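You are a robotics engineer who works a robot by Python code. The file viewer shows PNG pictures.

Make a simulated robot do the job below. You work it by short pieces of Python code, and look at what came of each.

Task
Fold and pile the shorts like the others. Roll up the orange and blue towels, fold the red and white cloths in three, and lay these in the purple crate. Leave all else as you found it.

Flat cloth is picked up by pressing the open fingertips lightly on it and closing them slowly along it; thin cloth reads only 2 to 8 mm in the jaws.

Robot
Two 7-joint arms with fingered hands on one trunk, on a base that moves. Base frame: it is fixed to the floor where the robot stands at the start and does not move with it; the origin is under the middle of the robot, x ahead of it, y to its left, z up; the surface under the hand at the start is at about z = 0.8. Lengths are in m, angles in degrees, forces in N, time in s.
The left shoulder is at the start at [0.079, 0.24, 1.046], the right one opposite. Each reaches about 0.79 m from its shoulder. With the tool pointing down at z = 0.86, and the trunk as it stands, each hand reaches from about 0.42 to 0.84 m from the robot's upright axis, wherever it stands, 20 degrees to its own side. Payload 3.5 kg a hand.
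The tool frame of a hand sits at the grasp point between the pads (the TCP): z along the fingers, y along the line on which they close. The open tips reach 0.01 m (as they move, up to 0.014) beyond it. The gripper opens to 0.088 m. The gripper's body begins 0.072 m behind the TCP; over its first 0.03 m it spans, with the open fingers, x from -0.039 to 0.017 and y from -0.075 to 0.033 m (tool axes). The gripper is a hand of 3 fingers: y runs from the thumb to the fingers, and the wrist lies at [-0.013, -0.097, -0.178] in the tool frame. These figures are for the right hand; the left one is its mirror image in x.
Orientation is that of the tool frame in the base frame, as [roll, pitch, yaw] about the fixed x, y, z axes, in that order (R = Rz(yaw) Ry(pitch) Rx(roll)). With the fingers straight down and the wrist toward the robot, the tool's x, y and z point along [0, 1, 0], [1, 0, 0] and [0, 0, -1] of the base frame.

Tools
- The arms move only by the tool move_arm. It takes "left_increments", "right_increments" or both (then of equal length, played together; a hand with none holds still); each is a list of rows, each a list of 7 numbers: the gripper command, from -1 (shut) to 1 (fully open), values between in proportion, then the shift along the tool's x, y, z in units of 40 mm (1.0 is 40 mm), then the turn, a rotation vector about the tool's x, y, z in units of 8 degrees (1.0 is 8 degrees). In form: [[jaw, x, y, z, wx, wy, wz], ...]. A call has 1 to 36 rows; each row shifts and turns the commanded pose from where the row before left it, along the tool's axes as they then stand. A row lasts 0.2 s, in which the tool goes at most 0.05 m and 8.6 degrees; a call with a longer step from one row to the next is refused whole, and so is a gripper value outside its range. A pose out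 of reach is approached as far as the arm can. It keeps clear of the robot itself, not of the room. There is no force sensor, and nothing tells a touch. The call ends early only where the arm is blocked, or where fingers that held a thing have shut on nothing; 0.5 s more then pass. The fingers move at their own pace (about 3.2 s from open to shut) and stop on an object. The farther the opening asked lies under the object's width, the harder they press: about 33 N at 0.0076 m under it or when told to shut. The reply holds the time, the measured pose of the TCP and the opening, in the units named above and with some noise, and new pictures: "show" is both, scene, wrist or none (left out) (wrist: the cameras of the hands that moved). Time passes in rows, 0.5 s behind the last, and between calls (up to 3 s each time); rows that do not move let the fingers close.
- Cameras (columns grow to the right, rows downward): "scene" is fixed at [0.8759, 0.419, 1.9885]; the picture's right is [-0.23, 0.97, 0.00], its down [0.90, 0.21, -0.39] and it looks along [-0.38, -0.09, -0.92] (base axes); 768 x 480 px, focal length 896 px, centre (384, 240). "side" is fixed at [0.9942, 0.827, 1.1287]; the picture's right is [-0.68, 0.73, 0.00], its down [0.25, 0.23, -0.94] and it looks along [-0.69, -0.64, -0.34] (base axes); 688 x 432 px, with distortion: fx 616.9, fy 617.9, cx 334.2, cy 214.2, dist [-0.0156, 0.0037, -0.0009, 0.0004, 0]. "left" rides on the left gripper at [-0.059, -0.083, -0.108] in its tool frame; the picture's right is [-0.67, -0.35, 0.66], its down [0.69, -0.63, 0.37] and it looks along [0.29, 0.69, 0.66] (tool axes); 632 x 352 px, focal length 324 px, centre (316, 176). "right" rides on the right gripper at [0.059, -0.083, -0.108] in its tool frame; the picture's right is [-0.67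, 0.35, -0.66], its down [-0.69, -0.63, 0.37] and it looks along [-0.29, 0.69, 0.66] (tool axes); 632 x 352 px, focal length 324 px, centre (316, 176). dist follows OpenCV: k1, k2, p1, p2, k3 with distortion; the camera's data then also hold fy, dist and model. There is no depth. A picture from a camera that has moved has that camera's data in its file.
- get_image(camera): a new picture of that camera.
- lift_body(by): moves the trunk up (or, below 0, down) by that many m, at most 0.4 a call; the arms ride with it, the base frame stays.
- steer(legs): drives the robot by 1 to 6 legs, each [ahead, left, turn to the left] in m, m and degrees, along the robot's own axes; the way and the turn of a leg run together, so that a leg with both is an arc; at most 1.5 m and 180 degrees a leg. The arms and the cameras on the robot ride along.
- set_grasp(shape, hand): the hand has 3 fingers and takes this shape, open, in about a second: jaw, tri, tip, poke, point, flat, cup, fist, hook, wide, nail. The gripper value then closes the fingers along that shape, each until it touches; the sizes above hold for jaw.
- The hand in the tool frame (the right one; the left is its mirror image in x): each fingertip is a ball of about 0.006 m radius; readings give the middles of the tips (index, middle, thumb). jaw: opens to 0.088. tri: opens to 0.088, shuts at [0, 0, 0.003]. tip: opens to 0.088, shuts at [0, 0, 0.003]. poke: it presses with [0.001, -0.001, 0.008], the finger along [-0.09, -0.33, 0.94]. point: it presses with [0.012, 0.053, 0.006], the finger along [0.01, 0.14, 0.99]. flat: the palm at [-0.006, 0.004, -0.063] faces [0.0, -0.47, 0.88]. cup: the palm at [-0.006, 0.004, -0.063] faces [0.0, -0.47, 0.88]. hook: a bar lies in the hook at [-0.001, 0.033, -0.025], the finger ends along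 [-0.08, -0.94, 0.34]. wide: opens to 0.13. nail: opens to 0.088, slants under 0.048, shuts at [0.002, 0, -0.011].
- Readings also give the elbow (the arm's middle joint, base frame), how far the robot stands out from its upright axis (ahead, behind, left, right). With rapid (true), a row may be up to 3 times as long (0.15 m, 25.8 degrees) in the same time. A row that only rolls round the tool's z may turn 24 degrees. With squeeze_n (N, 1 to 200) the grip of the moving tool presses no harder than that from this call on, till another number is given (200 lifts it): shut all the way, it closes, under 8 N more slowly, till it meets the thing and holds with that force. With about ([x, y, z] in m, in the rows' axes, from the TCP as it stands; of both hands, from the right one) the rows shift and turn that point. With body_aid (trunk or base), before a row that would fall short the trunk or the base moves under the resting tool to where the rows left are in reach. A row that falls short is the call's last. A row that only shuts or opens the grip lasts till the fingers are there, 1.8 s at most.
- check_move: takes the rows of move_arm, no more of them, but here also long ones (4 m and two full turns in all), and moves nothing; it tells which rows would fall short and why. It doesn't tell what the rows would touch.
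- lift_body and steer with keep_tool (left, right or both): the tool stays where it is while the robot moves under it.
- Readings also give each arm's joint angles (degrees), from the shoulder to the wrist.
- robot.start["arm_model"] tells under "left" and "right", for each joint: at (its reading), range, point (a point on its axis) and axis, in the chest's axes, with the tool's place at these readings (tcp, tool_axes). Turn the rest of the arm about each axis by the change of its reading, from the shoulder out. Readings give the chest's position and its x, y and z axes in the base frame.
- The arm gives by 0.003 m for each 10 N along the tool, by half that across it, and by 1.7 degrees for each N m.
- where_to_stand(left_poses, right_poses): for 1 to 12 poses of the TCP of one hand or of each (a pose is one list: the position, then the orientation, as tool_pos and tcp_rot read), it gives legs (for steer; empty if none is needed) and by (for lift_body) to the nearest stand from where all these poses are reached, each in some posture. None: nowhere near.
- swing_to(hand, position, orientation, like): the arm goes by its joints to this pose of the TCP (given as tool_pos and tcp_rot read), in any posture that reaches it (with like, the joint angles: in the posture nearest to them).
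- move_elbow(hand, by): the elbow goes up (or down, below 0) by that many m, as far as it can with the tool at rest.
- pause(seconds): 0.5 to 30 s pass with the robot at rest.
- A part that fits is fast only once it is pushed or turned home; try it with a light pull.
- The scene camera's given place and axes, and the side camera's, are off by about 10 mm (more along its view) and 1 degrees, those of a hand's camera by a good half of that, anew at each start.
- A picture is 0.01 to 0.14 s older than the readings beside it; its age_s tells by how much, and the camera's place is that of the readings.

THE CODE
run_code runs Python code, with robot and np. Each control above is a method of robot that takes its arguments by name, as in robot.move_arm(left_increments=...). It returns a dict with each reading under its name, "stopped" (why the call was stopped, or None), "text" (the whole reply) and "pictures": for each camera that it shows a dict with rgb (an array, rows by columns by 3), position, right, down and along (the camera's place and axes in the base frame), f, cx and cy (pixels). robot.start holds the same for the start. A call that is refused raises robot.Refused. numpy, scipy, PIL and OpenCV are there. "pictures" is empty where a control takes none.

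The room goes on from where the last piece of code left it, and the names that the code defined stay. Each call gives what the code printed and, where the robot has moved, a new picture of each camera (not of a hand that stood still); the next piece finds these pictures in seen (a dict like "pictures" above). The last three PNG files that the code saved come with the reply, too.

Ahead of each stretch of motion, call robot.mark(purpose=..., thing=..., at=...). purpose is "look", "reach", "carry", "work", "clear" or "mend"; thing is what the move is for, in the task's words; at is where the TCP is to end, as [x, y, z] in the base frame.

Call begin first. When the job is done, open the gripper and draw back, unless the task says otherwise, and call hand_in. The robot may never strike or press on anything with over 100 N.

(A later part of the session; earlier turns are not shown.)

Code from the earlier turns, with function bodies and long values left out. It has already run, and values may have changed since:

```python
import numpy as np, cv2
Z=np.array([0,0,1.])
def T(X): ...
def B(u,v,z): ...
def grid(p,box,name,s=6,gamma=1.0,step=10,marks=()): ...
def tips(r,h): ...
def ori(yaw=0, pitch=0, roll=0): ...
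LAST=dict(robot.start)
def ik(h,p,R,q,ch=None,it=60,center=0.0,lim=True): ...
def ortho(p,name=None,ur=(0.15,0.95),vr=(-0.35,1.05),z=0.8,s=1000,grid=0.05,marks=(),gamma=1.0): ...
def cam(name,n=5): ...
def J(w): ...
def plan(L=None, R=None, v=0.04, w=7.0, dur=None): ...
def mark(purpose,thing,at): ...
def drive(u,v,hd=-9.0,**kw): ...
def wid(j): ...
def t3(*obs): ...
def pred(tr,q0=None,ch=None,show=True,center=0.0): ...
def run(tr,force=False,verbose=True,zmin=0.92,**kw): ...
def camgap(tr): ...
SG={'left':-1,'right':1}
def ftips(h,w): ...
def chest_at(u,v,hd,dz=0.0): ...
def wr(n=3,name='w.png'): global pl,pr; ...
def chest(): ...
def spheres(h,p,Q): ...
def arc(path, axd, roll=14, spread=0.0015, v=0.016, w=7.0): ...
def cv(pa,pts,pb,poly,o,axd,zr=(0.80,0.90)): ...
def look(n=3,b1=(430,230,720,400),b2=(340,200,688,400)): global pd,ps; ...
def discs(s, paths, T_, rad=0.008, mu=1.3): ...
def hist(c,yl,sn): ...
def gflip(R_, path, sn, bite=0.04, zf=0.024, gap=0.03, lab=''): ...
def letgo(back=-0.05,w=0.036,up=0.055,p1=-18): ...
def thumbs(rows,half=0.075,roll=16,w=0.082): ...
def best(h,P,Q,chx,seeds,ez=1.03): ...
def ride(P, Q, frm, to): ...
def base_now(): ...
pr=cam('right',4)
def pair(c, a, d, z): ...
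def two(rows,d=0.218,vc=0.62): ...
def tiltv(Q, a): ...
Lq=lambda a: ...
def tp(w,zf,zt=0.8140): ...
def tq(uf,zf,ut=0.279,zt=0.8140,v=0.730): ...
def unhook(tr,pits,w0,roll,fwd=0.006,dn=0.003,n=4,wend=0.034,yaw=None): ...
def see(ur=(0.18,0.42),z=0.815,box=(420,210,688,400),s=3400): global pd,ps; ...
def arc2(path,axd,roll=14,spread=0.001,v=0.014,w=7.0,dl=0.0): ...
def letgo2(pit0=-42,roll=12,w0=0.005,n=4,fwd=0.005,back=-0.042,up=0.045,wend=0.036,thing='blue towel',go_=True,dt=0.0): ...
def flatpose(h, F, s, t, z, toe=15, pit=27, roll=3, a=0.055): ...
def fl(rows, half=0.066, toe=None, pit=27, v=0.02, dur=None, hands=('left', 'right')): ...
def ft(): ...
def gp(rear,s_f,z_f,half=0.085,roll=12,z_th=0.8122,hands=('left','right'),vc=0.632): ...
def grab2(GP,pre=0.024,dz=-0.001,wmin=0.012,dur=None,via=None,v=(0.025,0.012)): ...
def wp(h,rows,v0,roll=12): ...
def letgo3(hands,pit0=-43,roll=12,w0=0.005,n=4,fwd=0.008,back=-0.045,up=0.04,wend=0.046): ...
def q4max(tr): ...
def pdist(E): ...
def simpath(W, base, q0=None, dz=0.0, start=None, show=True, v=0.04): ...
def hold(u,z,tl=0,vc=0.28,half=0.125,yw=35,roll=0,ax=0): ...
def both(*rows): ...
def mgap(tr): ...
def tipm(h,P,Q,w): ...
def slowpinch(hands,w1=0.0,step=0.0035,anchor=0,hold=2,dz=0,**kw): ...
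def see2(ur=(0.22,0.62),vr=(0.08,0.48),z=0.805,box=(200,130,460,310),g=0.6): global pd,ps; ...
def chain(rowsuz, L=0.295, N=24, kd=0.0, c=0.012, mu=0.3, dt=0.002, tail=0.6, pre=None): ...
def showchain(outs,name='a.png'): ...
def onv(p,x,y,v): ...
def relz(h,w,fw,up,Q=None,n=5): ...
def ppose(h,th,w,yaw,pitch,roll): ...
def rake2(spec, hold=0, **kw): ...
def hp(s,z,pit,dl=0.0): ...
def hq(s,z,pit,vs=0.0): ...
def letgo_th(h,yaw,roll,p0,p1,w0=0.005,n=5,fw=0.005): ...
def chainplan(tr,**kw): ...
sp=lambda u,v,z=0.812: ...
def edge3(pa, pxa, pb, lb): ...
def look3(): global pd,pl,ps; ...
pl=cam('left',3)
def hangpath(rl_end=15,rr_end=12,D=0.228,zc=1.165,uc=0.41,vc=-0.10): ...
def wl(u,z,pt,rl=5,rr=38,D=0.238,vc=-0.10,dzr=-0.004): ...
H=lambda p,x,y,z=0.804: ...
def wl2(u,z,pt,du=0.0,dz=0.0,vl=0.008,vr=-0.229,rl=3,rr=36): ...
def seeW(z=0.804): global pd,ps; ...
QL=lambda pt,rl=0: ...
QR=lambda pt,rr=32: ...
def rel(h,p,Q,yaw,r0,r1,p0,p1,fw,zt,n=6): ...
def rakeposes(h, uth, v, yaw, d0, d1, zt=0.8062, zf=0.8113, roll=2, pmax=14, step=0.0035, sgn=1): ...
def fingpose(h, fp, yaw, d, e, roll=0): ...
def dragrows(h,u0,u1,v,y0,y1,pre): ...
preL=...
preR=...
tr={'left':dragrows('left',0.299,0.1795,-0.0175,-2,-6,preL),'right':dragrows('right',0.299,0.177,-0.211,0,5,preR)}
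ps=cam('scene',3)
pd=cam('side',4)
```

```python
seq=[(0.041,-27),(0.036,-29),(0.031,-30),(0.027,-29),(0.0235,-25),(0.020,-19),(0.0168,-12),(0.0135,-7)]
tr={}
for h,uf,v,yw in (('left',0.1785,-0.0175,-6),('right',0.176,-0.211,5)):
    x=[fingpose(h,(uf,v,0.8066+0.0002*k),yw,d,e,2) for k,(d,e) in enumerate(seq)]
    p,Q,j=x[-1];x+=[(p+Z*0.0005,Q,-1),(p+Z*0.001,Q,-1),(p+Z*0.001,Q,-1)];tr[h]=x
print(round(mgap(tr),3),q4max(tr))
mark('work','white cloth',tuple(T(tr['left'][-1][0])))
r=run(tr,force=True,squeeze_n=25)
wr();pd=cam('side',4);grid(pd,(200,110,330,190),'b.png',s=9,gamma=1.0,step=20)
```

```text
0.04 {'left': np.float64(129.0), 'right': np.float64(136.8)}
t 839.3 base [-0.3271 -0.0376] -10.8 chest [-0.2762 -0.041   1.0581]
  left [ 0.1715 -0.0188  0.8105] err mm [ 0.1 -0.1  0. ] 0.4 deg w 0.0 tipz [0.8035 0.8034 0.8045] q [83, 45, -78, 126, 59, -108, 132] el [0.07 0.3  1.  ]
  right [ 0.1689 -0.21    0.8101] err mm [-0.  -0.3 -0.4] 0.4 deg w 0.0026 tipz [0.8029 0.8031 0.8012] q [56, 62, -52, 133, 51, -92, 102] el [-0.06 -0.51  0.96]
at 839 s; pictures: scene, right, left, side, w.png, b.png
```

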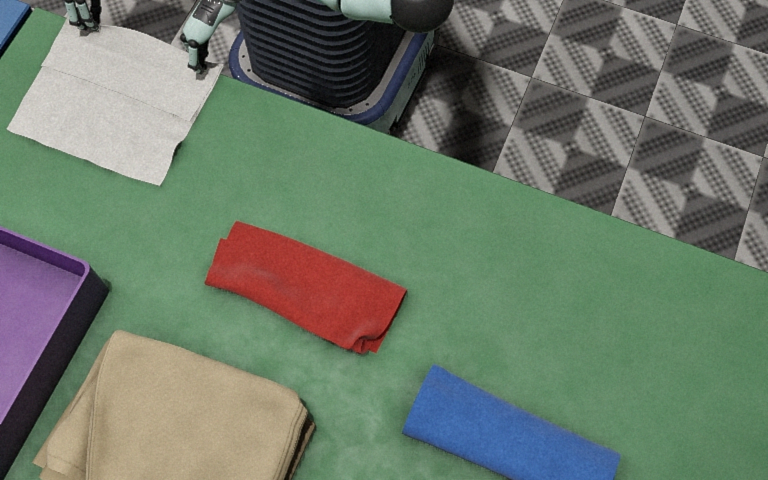

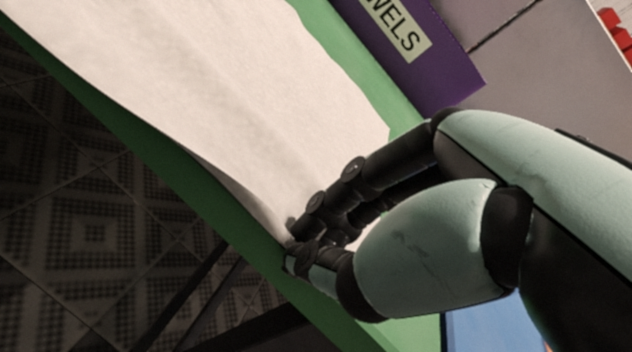

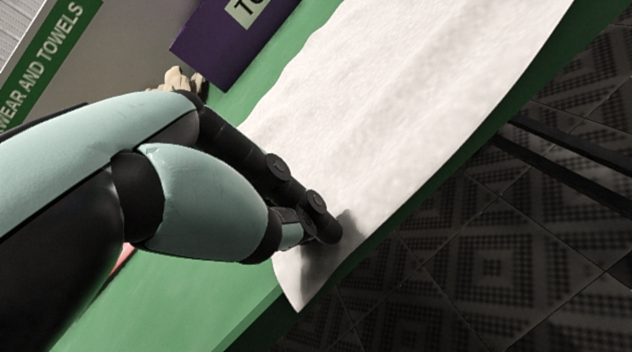

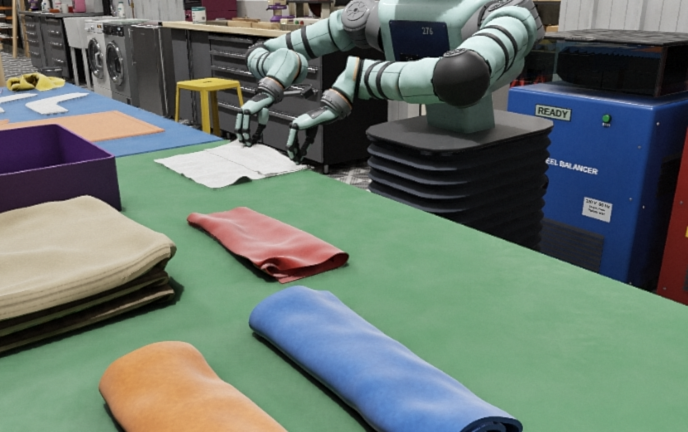

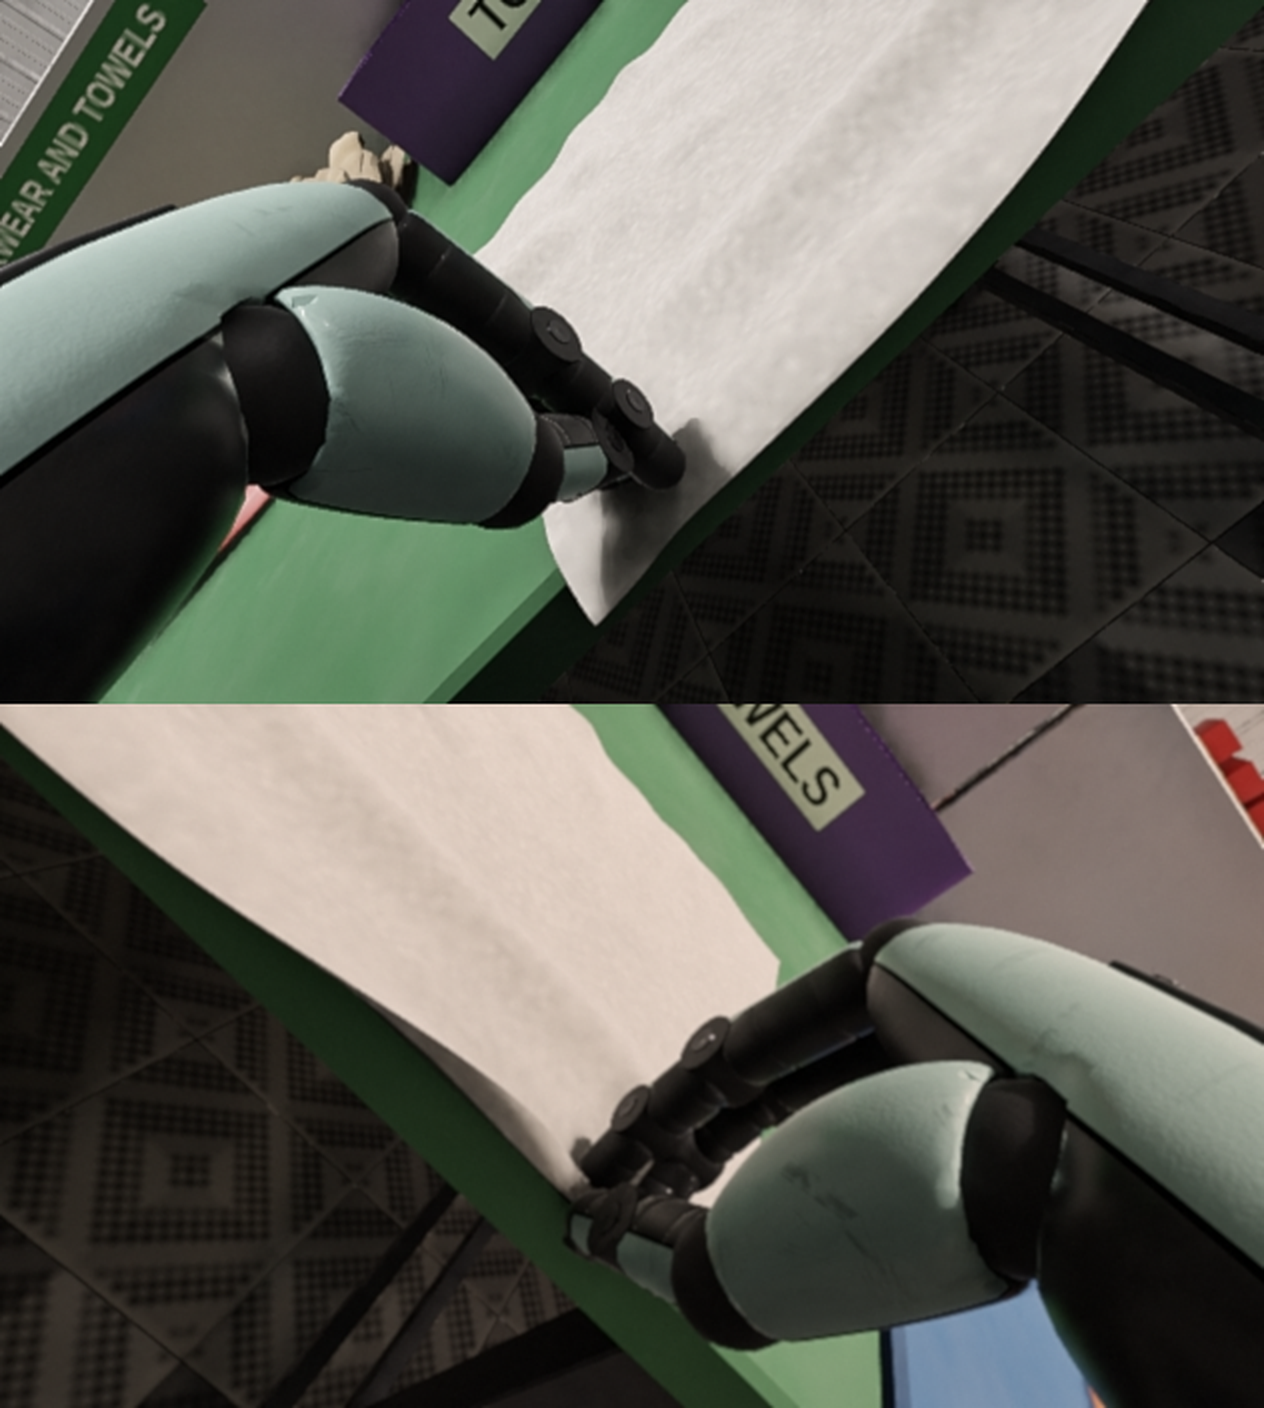

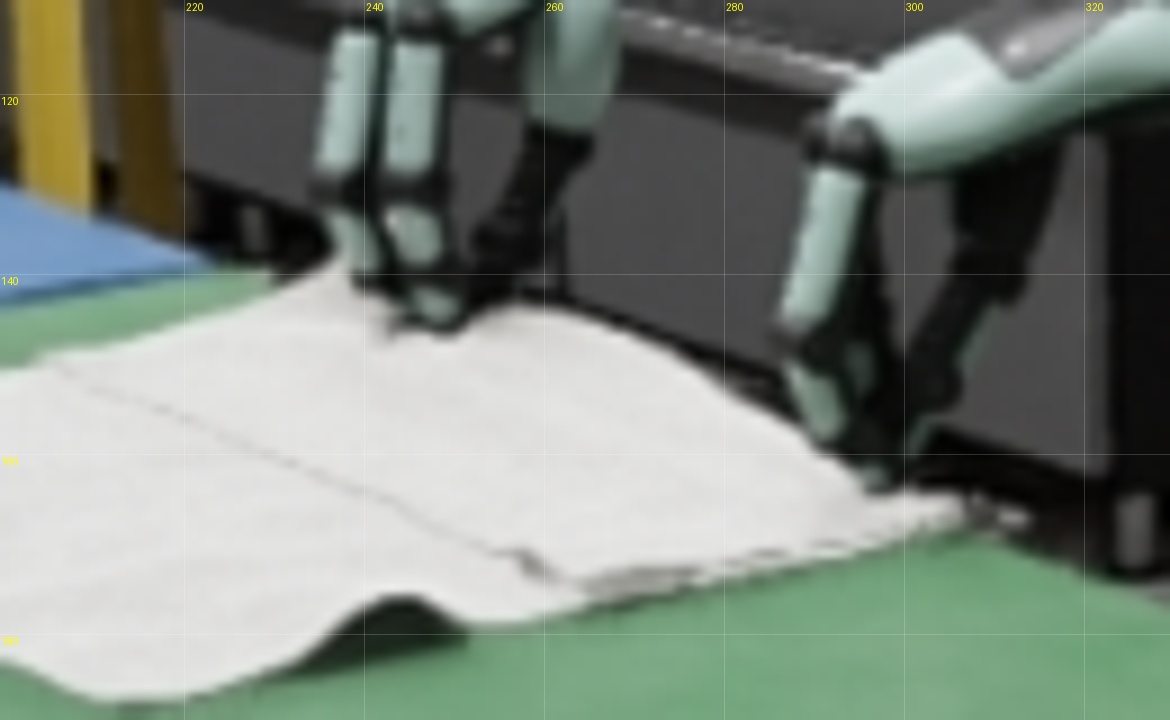

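```python
pr=cam('right',8);grid(pr,(170,140,390,320),'a.png',s=5.6,gamma=0.75,step=20)
ps=cam('scene',8);grid(ps,(40,0,240,100),'b.png',s=6,gamma=1.0,step=10)
for h in ('left','right'): print(h,[T(x).round(4).tolist() for x in tips(LAST,h)])
```

```text
left [[0.1671, -0.023, 0.8095], [0.1792, -0.0107, 0.8094], [0.1768, -0.0169, 0.8105]]
right [[0.1754, -0.2029, 0.8089], [0.1747, -0.2174, 0.8091], [0.1629, -0.2085, 0.8072]]
at 839 s; pictures: a.png, b.png
```

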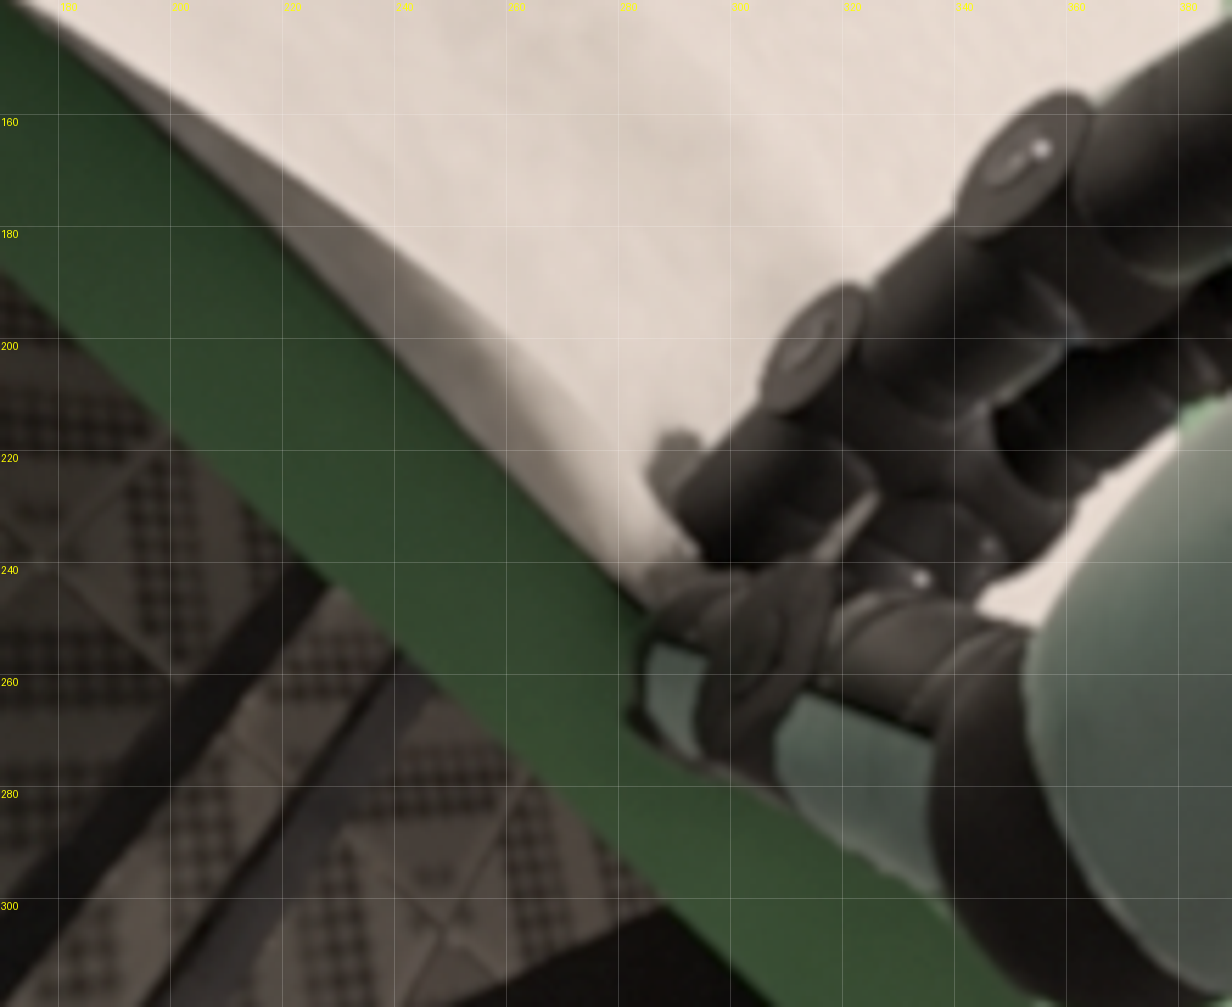

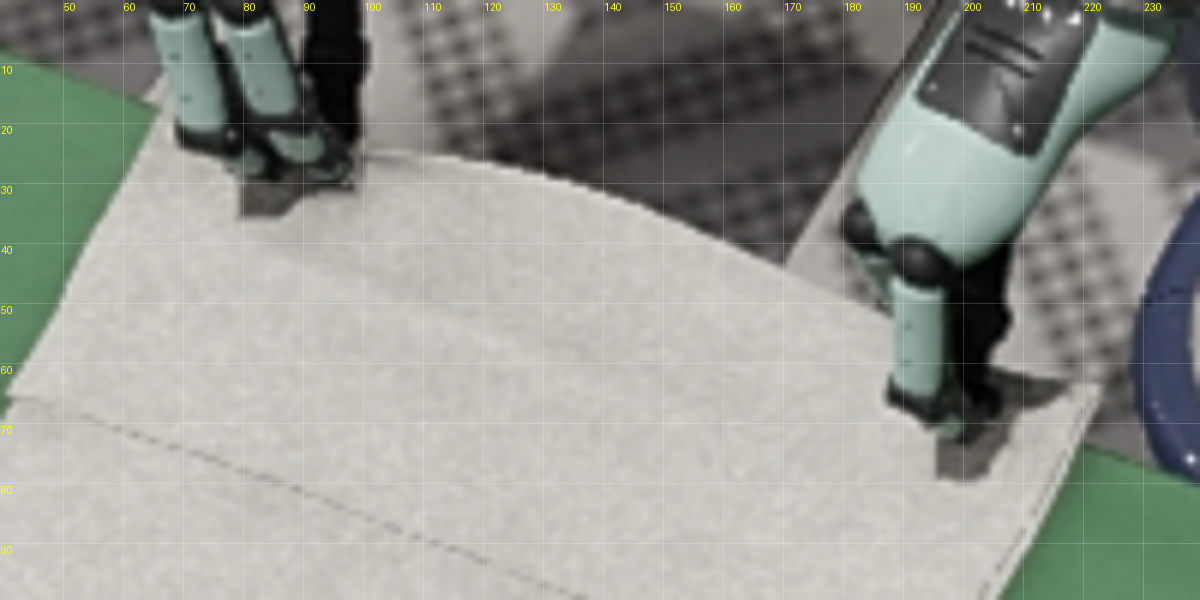

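```python
mark('mend','white cloth',(0.16,-0.025,0.815))
p,Q,j=fingpose('left',(0.180,-0.022,0.826),-6,0.048,-36,2)
Lw=[((0.165,-0.019,0.826),ori(-6,12,-2),J(0.036)),((0.152,-0.021,0.826),ori(-6,26,-2),J(0.036)),(T(p),Q,J(0.036))]
Rw=[((0.169,-0.21,0.826),ori(5,13,2),None),((0.170,-0.21,0.848),ori(5,13,4),None),((0.174,-0.208,0.866),ori(5,12,6),None)]
tr=plan(L=Lw,R=Rw,v=0.007,w=5)
print(len(tr['left']),round(mgap(tr),3),camgap(tr).min().round(3),q4max(tr));pred(tr)
r=run(tr,force=True)
wr();pd=cam('side',4);grid(pd,(190,90,340,190),'b.png',s=8,gamma=1.0,step=20)
ps=cam('scene',5);grid(ps,(0,0,240,200),'a.png',s=5,gamma=1.0,step=20)
```

```text
10 0.04 0.096 {'left': np.float64(132.7), 'right': np.float64(135.1)}
 pred left q [77, 40, -90, 130, 31, -126, 149] el end [0.06 0.29 0.95] min z 0.95 v 0.29..0.30 err 0.0002
 pred right q [61, 66, -47, 134, 61, -90, 101] el end [-0.05 -0.52  0.99] min z 0.95 v -0.52..-0.51 err 0.0002
t 841.7 base [-0.327  -0.0376] -10.8 chest [-0.2763 -0.0411  1.0589]
  left [ 0.1594 -0.0211  0.8139] err mm [0.1 0.6 0. ] 0.1 deg w 0.0355 tipz [0.8202 0.8194 0.7908] q [76, 40, -90, 130, 30, -127, 148] el [0.06 0.29 0.95]
  right [ 0.1741 -0.2084  0.866 ] err mm [ 0.1 -0.4  0. ] 0.3 deg w 0.0026 tipz [0.8593 0.8586 0.8572] q [61, 66, -47, 135, 61, -90, 101] el [-0.06 -0.52  0.99]
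at 842 s; pictures: scene, right, left, side, w.png, b.png, a.png
```

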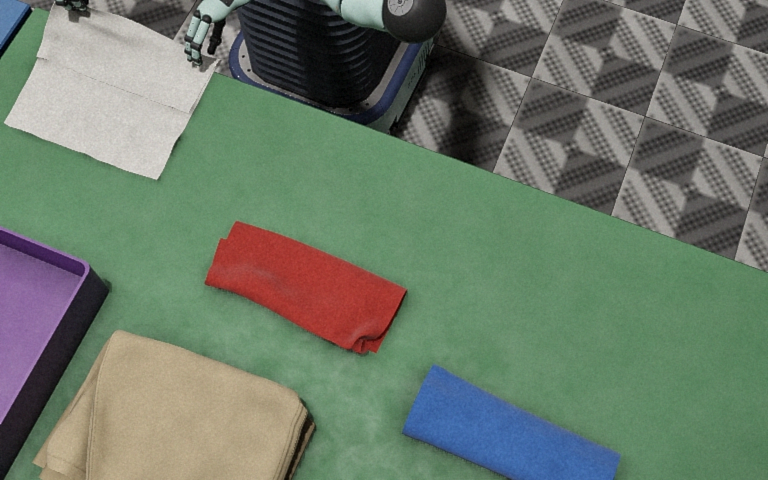

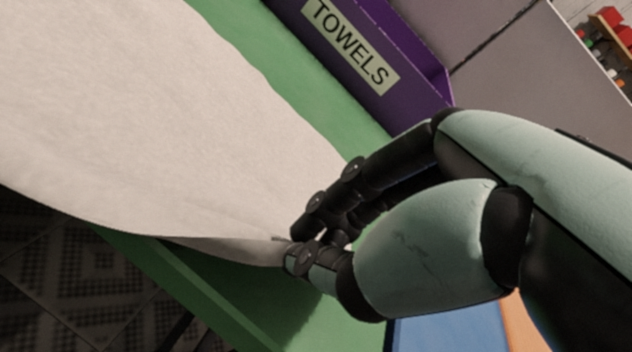

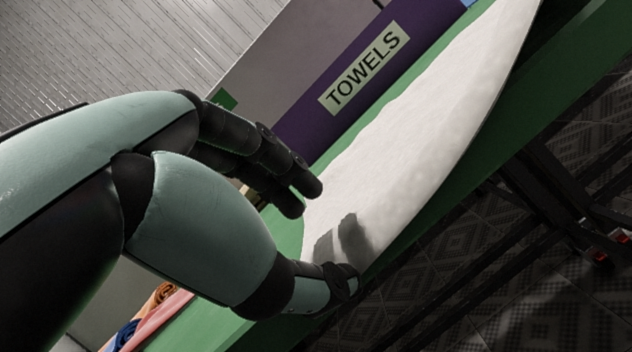

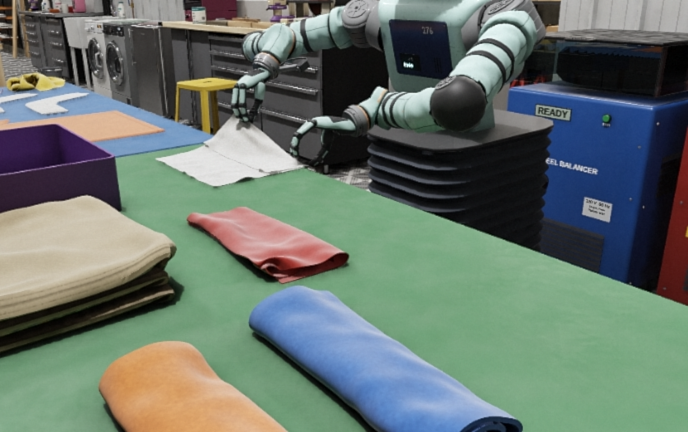

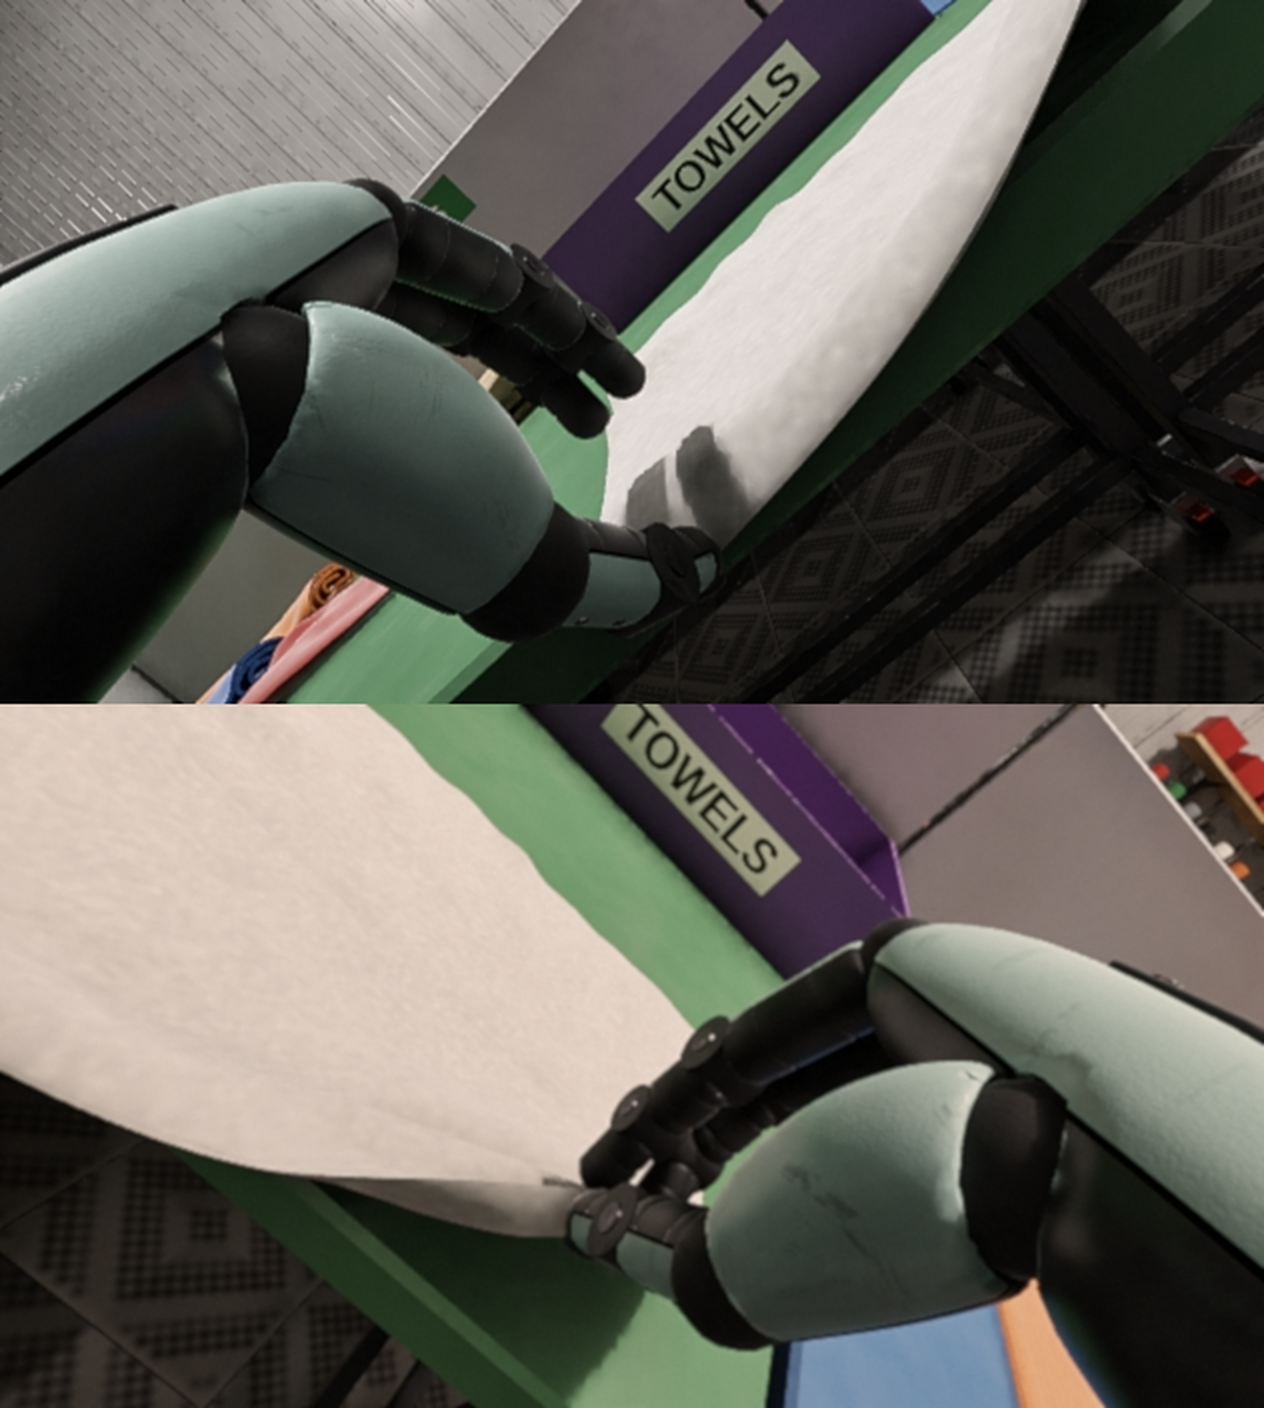

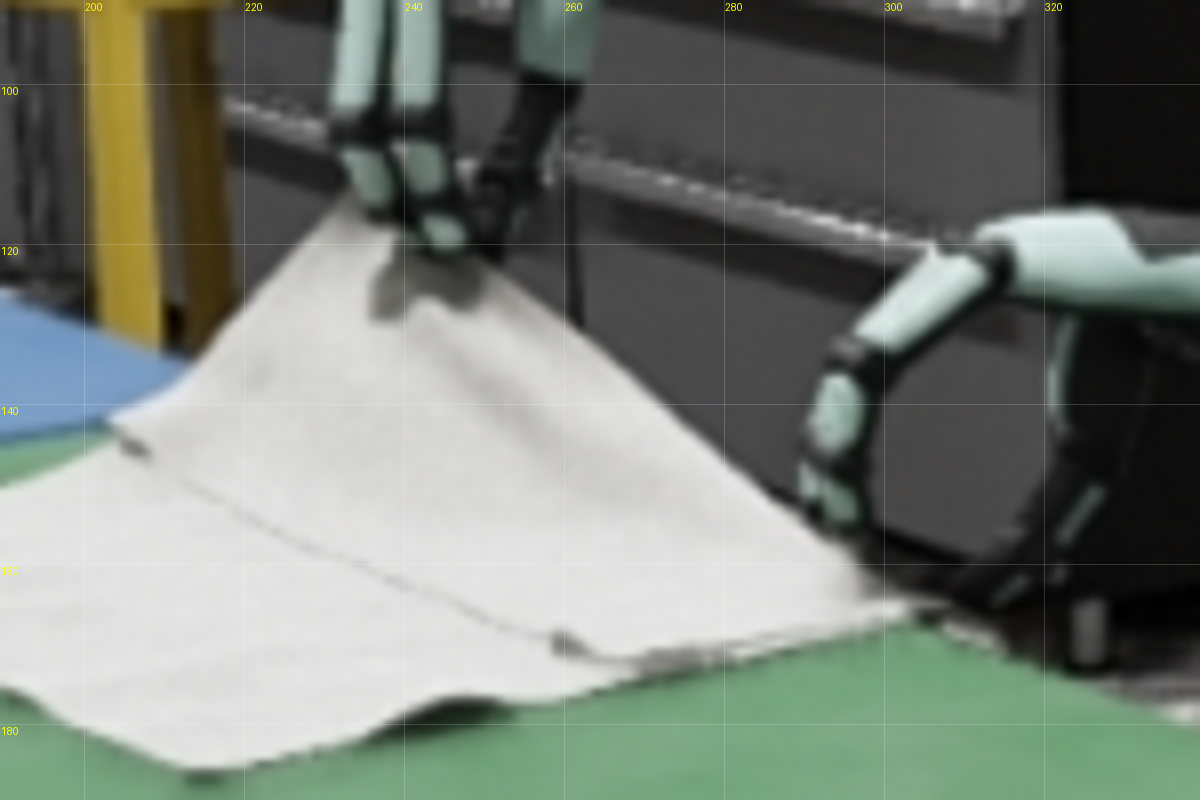

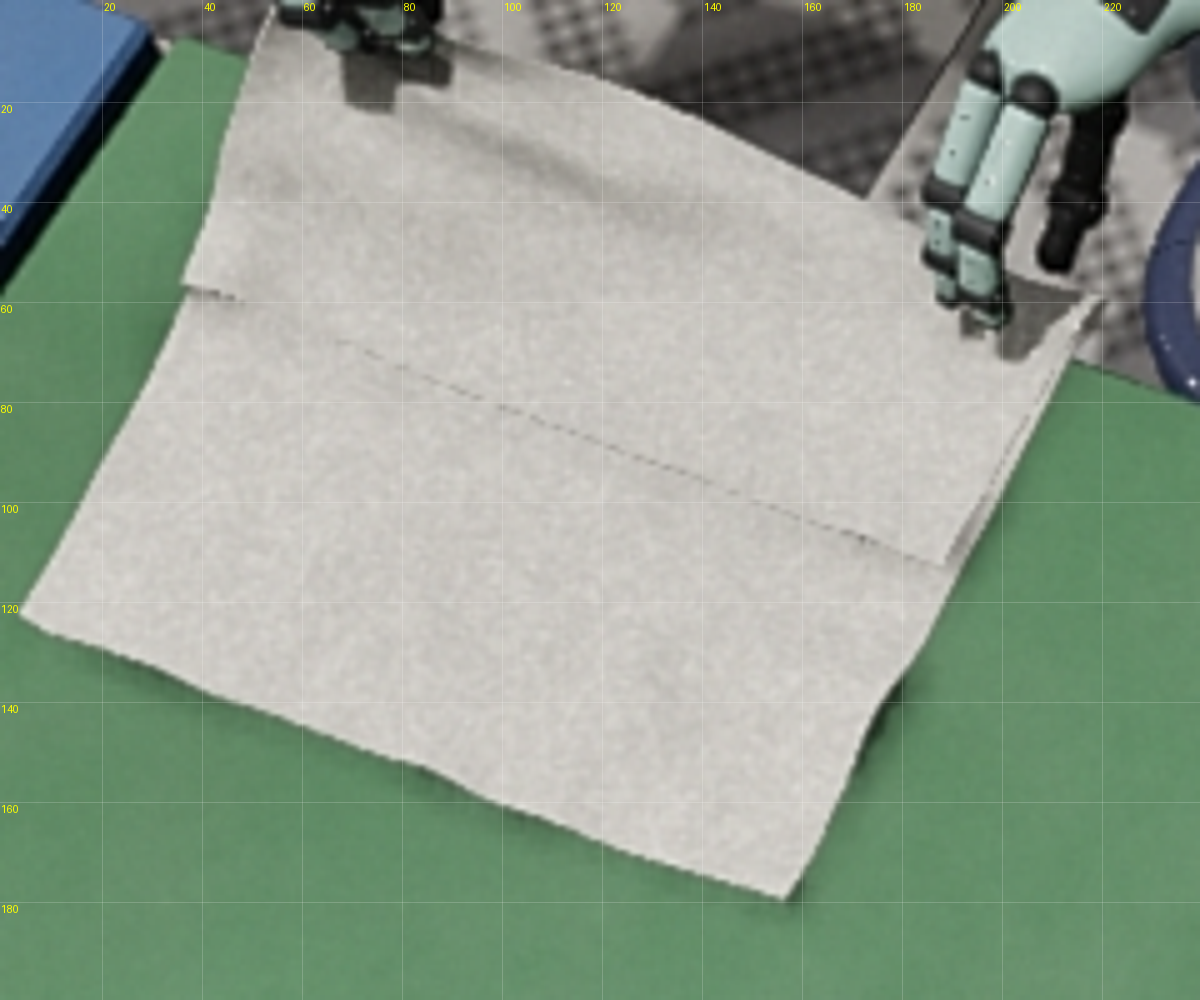

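```python
print(edge3(ps,[(205,55.5),(200,54),(183,46),(172,39),(140,23),(110,13)],pl,[(362,272),(420,213)]))
print(edge3(ps,[(172,39),(155,30),(140,23)],pl,[(420,213),(480,133)]))
print('corner',t3((ps,220,59.5),(pd,315,170.5)))
for pt in (45,52,58):
    q=np.array(LAST['left_joint angles'],float)
    for P in ((0.150,-0.02,0.795),(0.165,-0.02,0.802)):
        q,e,el,m=ik('left',B(*P),ori(-6,pt,-4),q,chest(),it=60);print(pt,q.round(),round(e,4),T(el).round(2))
```

```text
[[ 0.1486 -0.0266  0.7905]
 [ 0.1491 -0.0351  0.7908]
 [ 0.1471 -0.0655  0.7936]
 [ 0.1433 -0.0862  0.7966]
 [ 0.1382 -0.1443  0.8026]
 [ 0.1402 -0.1965  0.8051]]
[[ 0.145  -0.0846  0.7996]
 [ 0.1434 -0.1139  0.8063]
 [ 0.1432 -0.1391  0.8116]]
[ 0.1438 -0.0031  0.7861] [[0.2, -0.1], [-0.2, 0.0]]
corner [ 0.1438 -0.0031  0.7861]
45 [  73.   39.  -97.  127.   17. -127.  153.] 0.0001 [0.05 0.29 0.93]
45 [  76.   40.  -97.  126.   18. -125.  153.] 0.0 [0.06 0.29 0.95]
52 [  72.   37. -100.  124.   10. -131.  156.] 0.0 [0.04 0.28 0.92]
52 [  74.   38. -100.  123.   11. -128.  156.] 0.0 [0.05 0.28 0.93]
58 [  71.   36. -102.  121.    4. -133.  158.] 0.0001 [0.04 0.28 0.91]
58 [  73.   37. -102.  120.    5. -131.  158.] 0.0 [0.05 0.28 0.92]
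at 842 s; pictures: none, as the robot has not moved
```

```python
def thpose(h,tp,yaw,d,pt,roll=2):
    w=max(d-0.012,0);Q=ori(yaw,pt,SG[h]*roll);return (B(*tp)-Q@ftips(h,w)[2],Q,J(w))
S=[(0.138,0.794,0.051,41),(0.135,0.786,0.054,47),(0.136,0.777,0.056,52),(0.143,0.772,0.056,55),(0.152,0.772,0.056,55),(0.159,0.777,0.052,55),(0.162,0.785,0.046,55),(0.162,0.793,0.039,55),(0.161,0.798,0.033,55)]
tr={'left':[thpose('left',(u,-0.024,z),-6,d,pt) for u,z,d,pt in S]}
print([T(p+Q@ftips('left',wid(j))[:2].mean(0))[[0,2]].round(3).tolist() for p,Q,j in tr['left']]);print(round(mgap(tr),3),q4max(tr))
mark('reach','white cloth',tuple(T(tr['left'][-1][0])))
r=run(tr,force=True)
pl=cam('left',5);grid(pl,(200,120,480,340),'w.png',s=4.4,gamma=0.7,step=20)
pd=cam('side',5);grid(pd,(250,120,350,190),'b.png',s=12,gamma=0.8,step=10)
```

```text
[[0.177, 0.827], [0.172, 0.825], [0.171, 0.82], [0.176, 0.817], [0.185, 0.817], [0.189, 0.819], [0.189, 0.822], [0.185, 0.824], [0.181, 0.824]]
0.11 {'left': np.float64(128.5)}
t 844.0 base [-0.327  -0.0376] -10.8 chest [-0.2764 -0.0411  1.0588]
  left [ 0.1688 -0.0248  0.8128] err mm [ 0.  -0.1  0.1] 0.1 deg w 0.0218 tipz [0.8184 0.8192 0.793 ] q [69, 37, -93, 122, 4, -127, 147] el [0.04 0.29 0.91]
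at 844 s; pictures: scene, left, side, w.png, b.png
```

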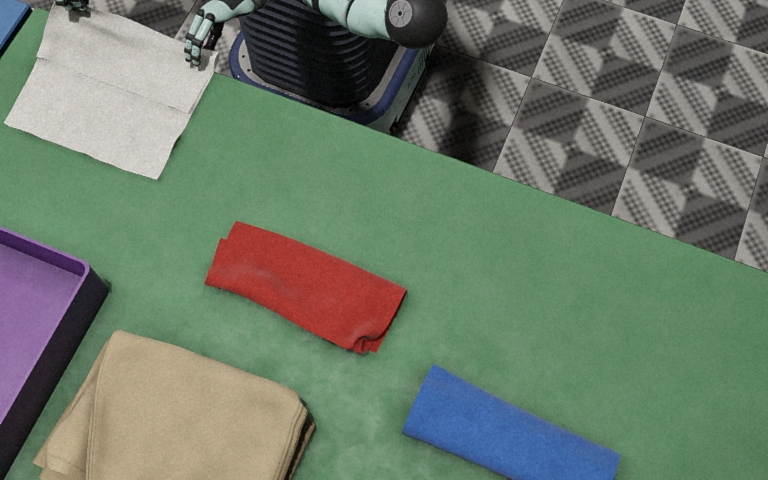

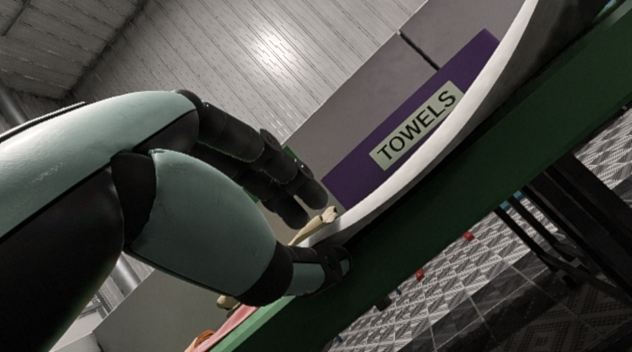

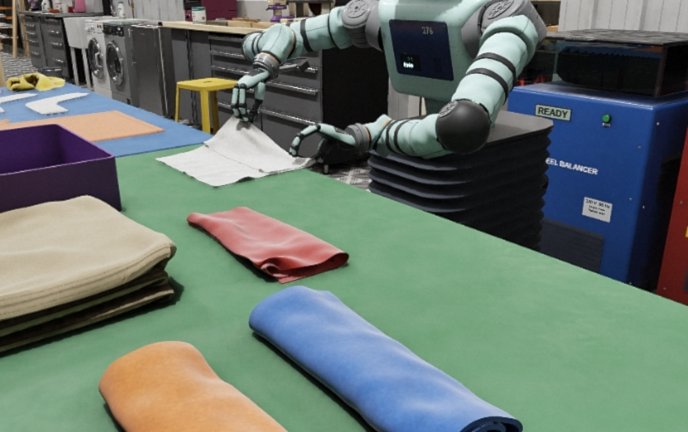

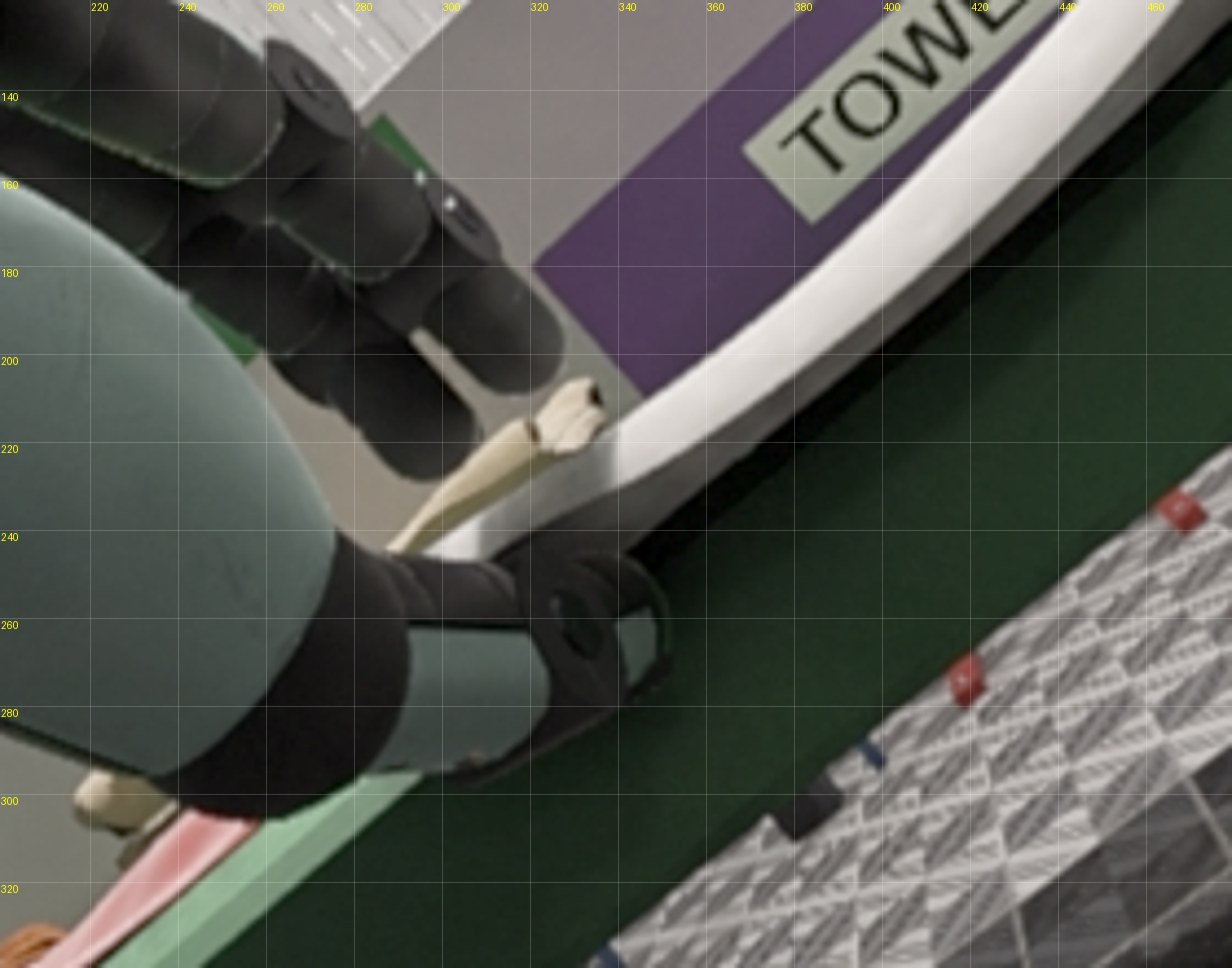

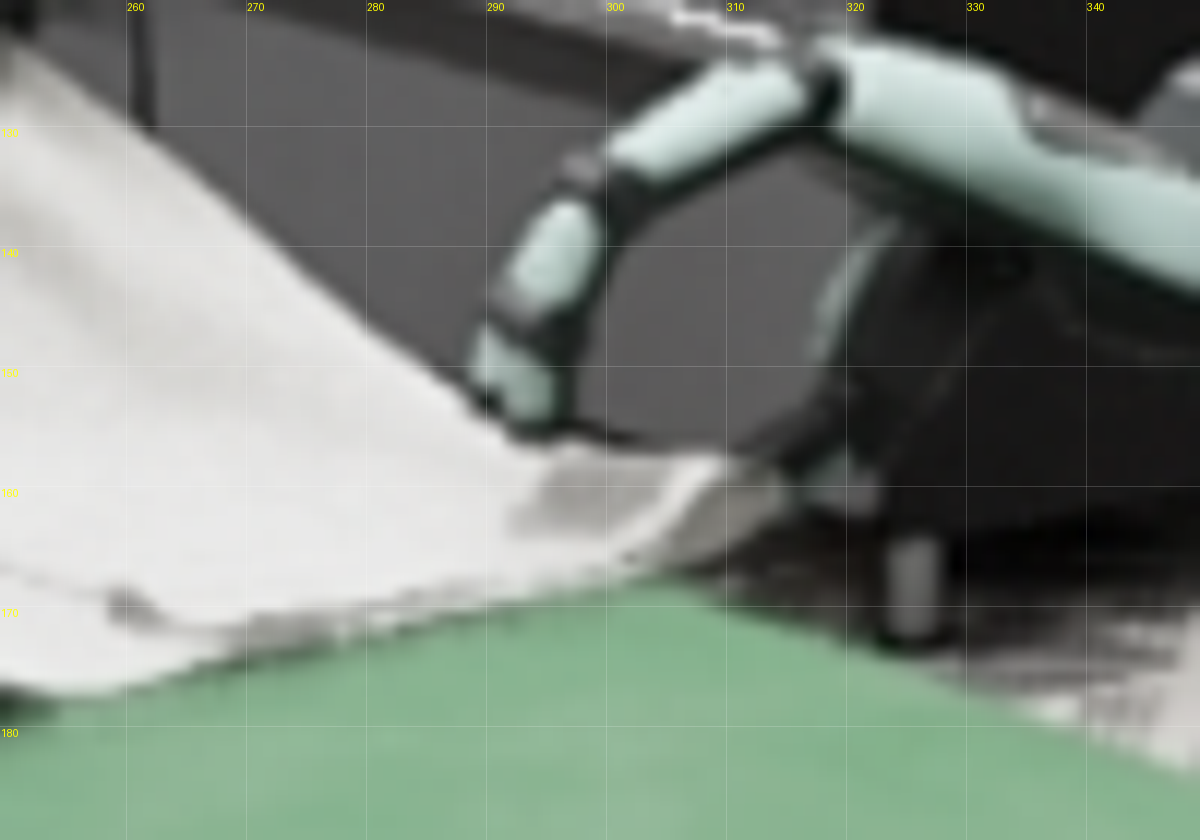

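```python
x=[thpose('left',(u,-0.024,z),-6,d,55) for u,z,d in ((0.162,0.799,0.027),(0.162,0.800,0.021),(0.162,0.801,0.015))]
p,Q,j=x[-1];x+=[(p,Q,-1)]*3
mark('work','white cloth',tuple(T(p)))
r=run({'left':x},force=True,squeeze_n=25)
pl=cam('left',5);grid(pl,(200,120,480,340),'w.png',s=4.4,gamma=0.7,step=20)
ps=cam('scene',5);ortho(ps,'a.png',(0.10,0.44),(-0.29,0.06),0.804,3300,gamma=1.1,grid=0.02)
```

```text
t 846.3 base [-0.3271 -0.0376] -10.8 chest [-0.2771 -0.0411  1.0596]
  left [ 0.1639 -0.0242  0.8085] err mm [-0.8 -0.   0.2] 0.1 deg w 0.0 tipz [0.8047 0.8037 0.7966] q [69, 36, -94, 122, 4, -128, 148] el [0.04 0.28 0.91]
at 847 s; pictures: scene, left, side, w.png, a.png
```

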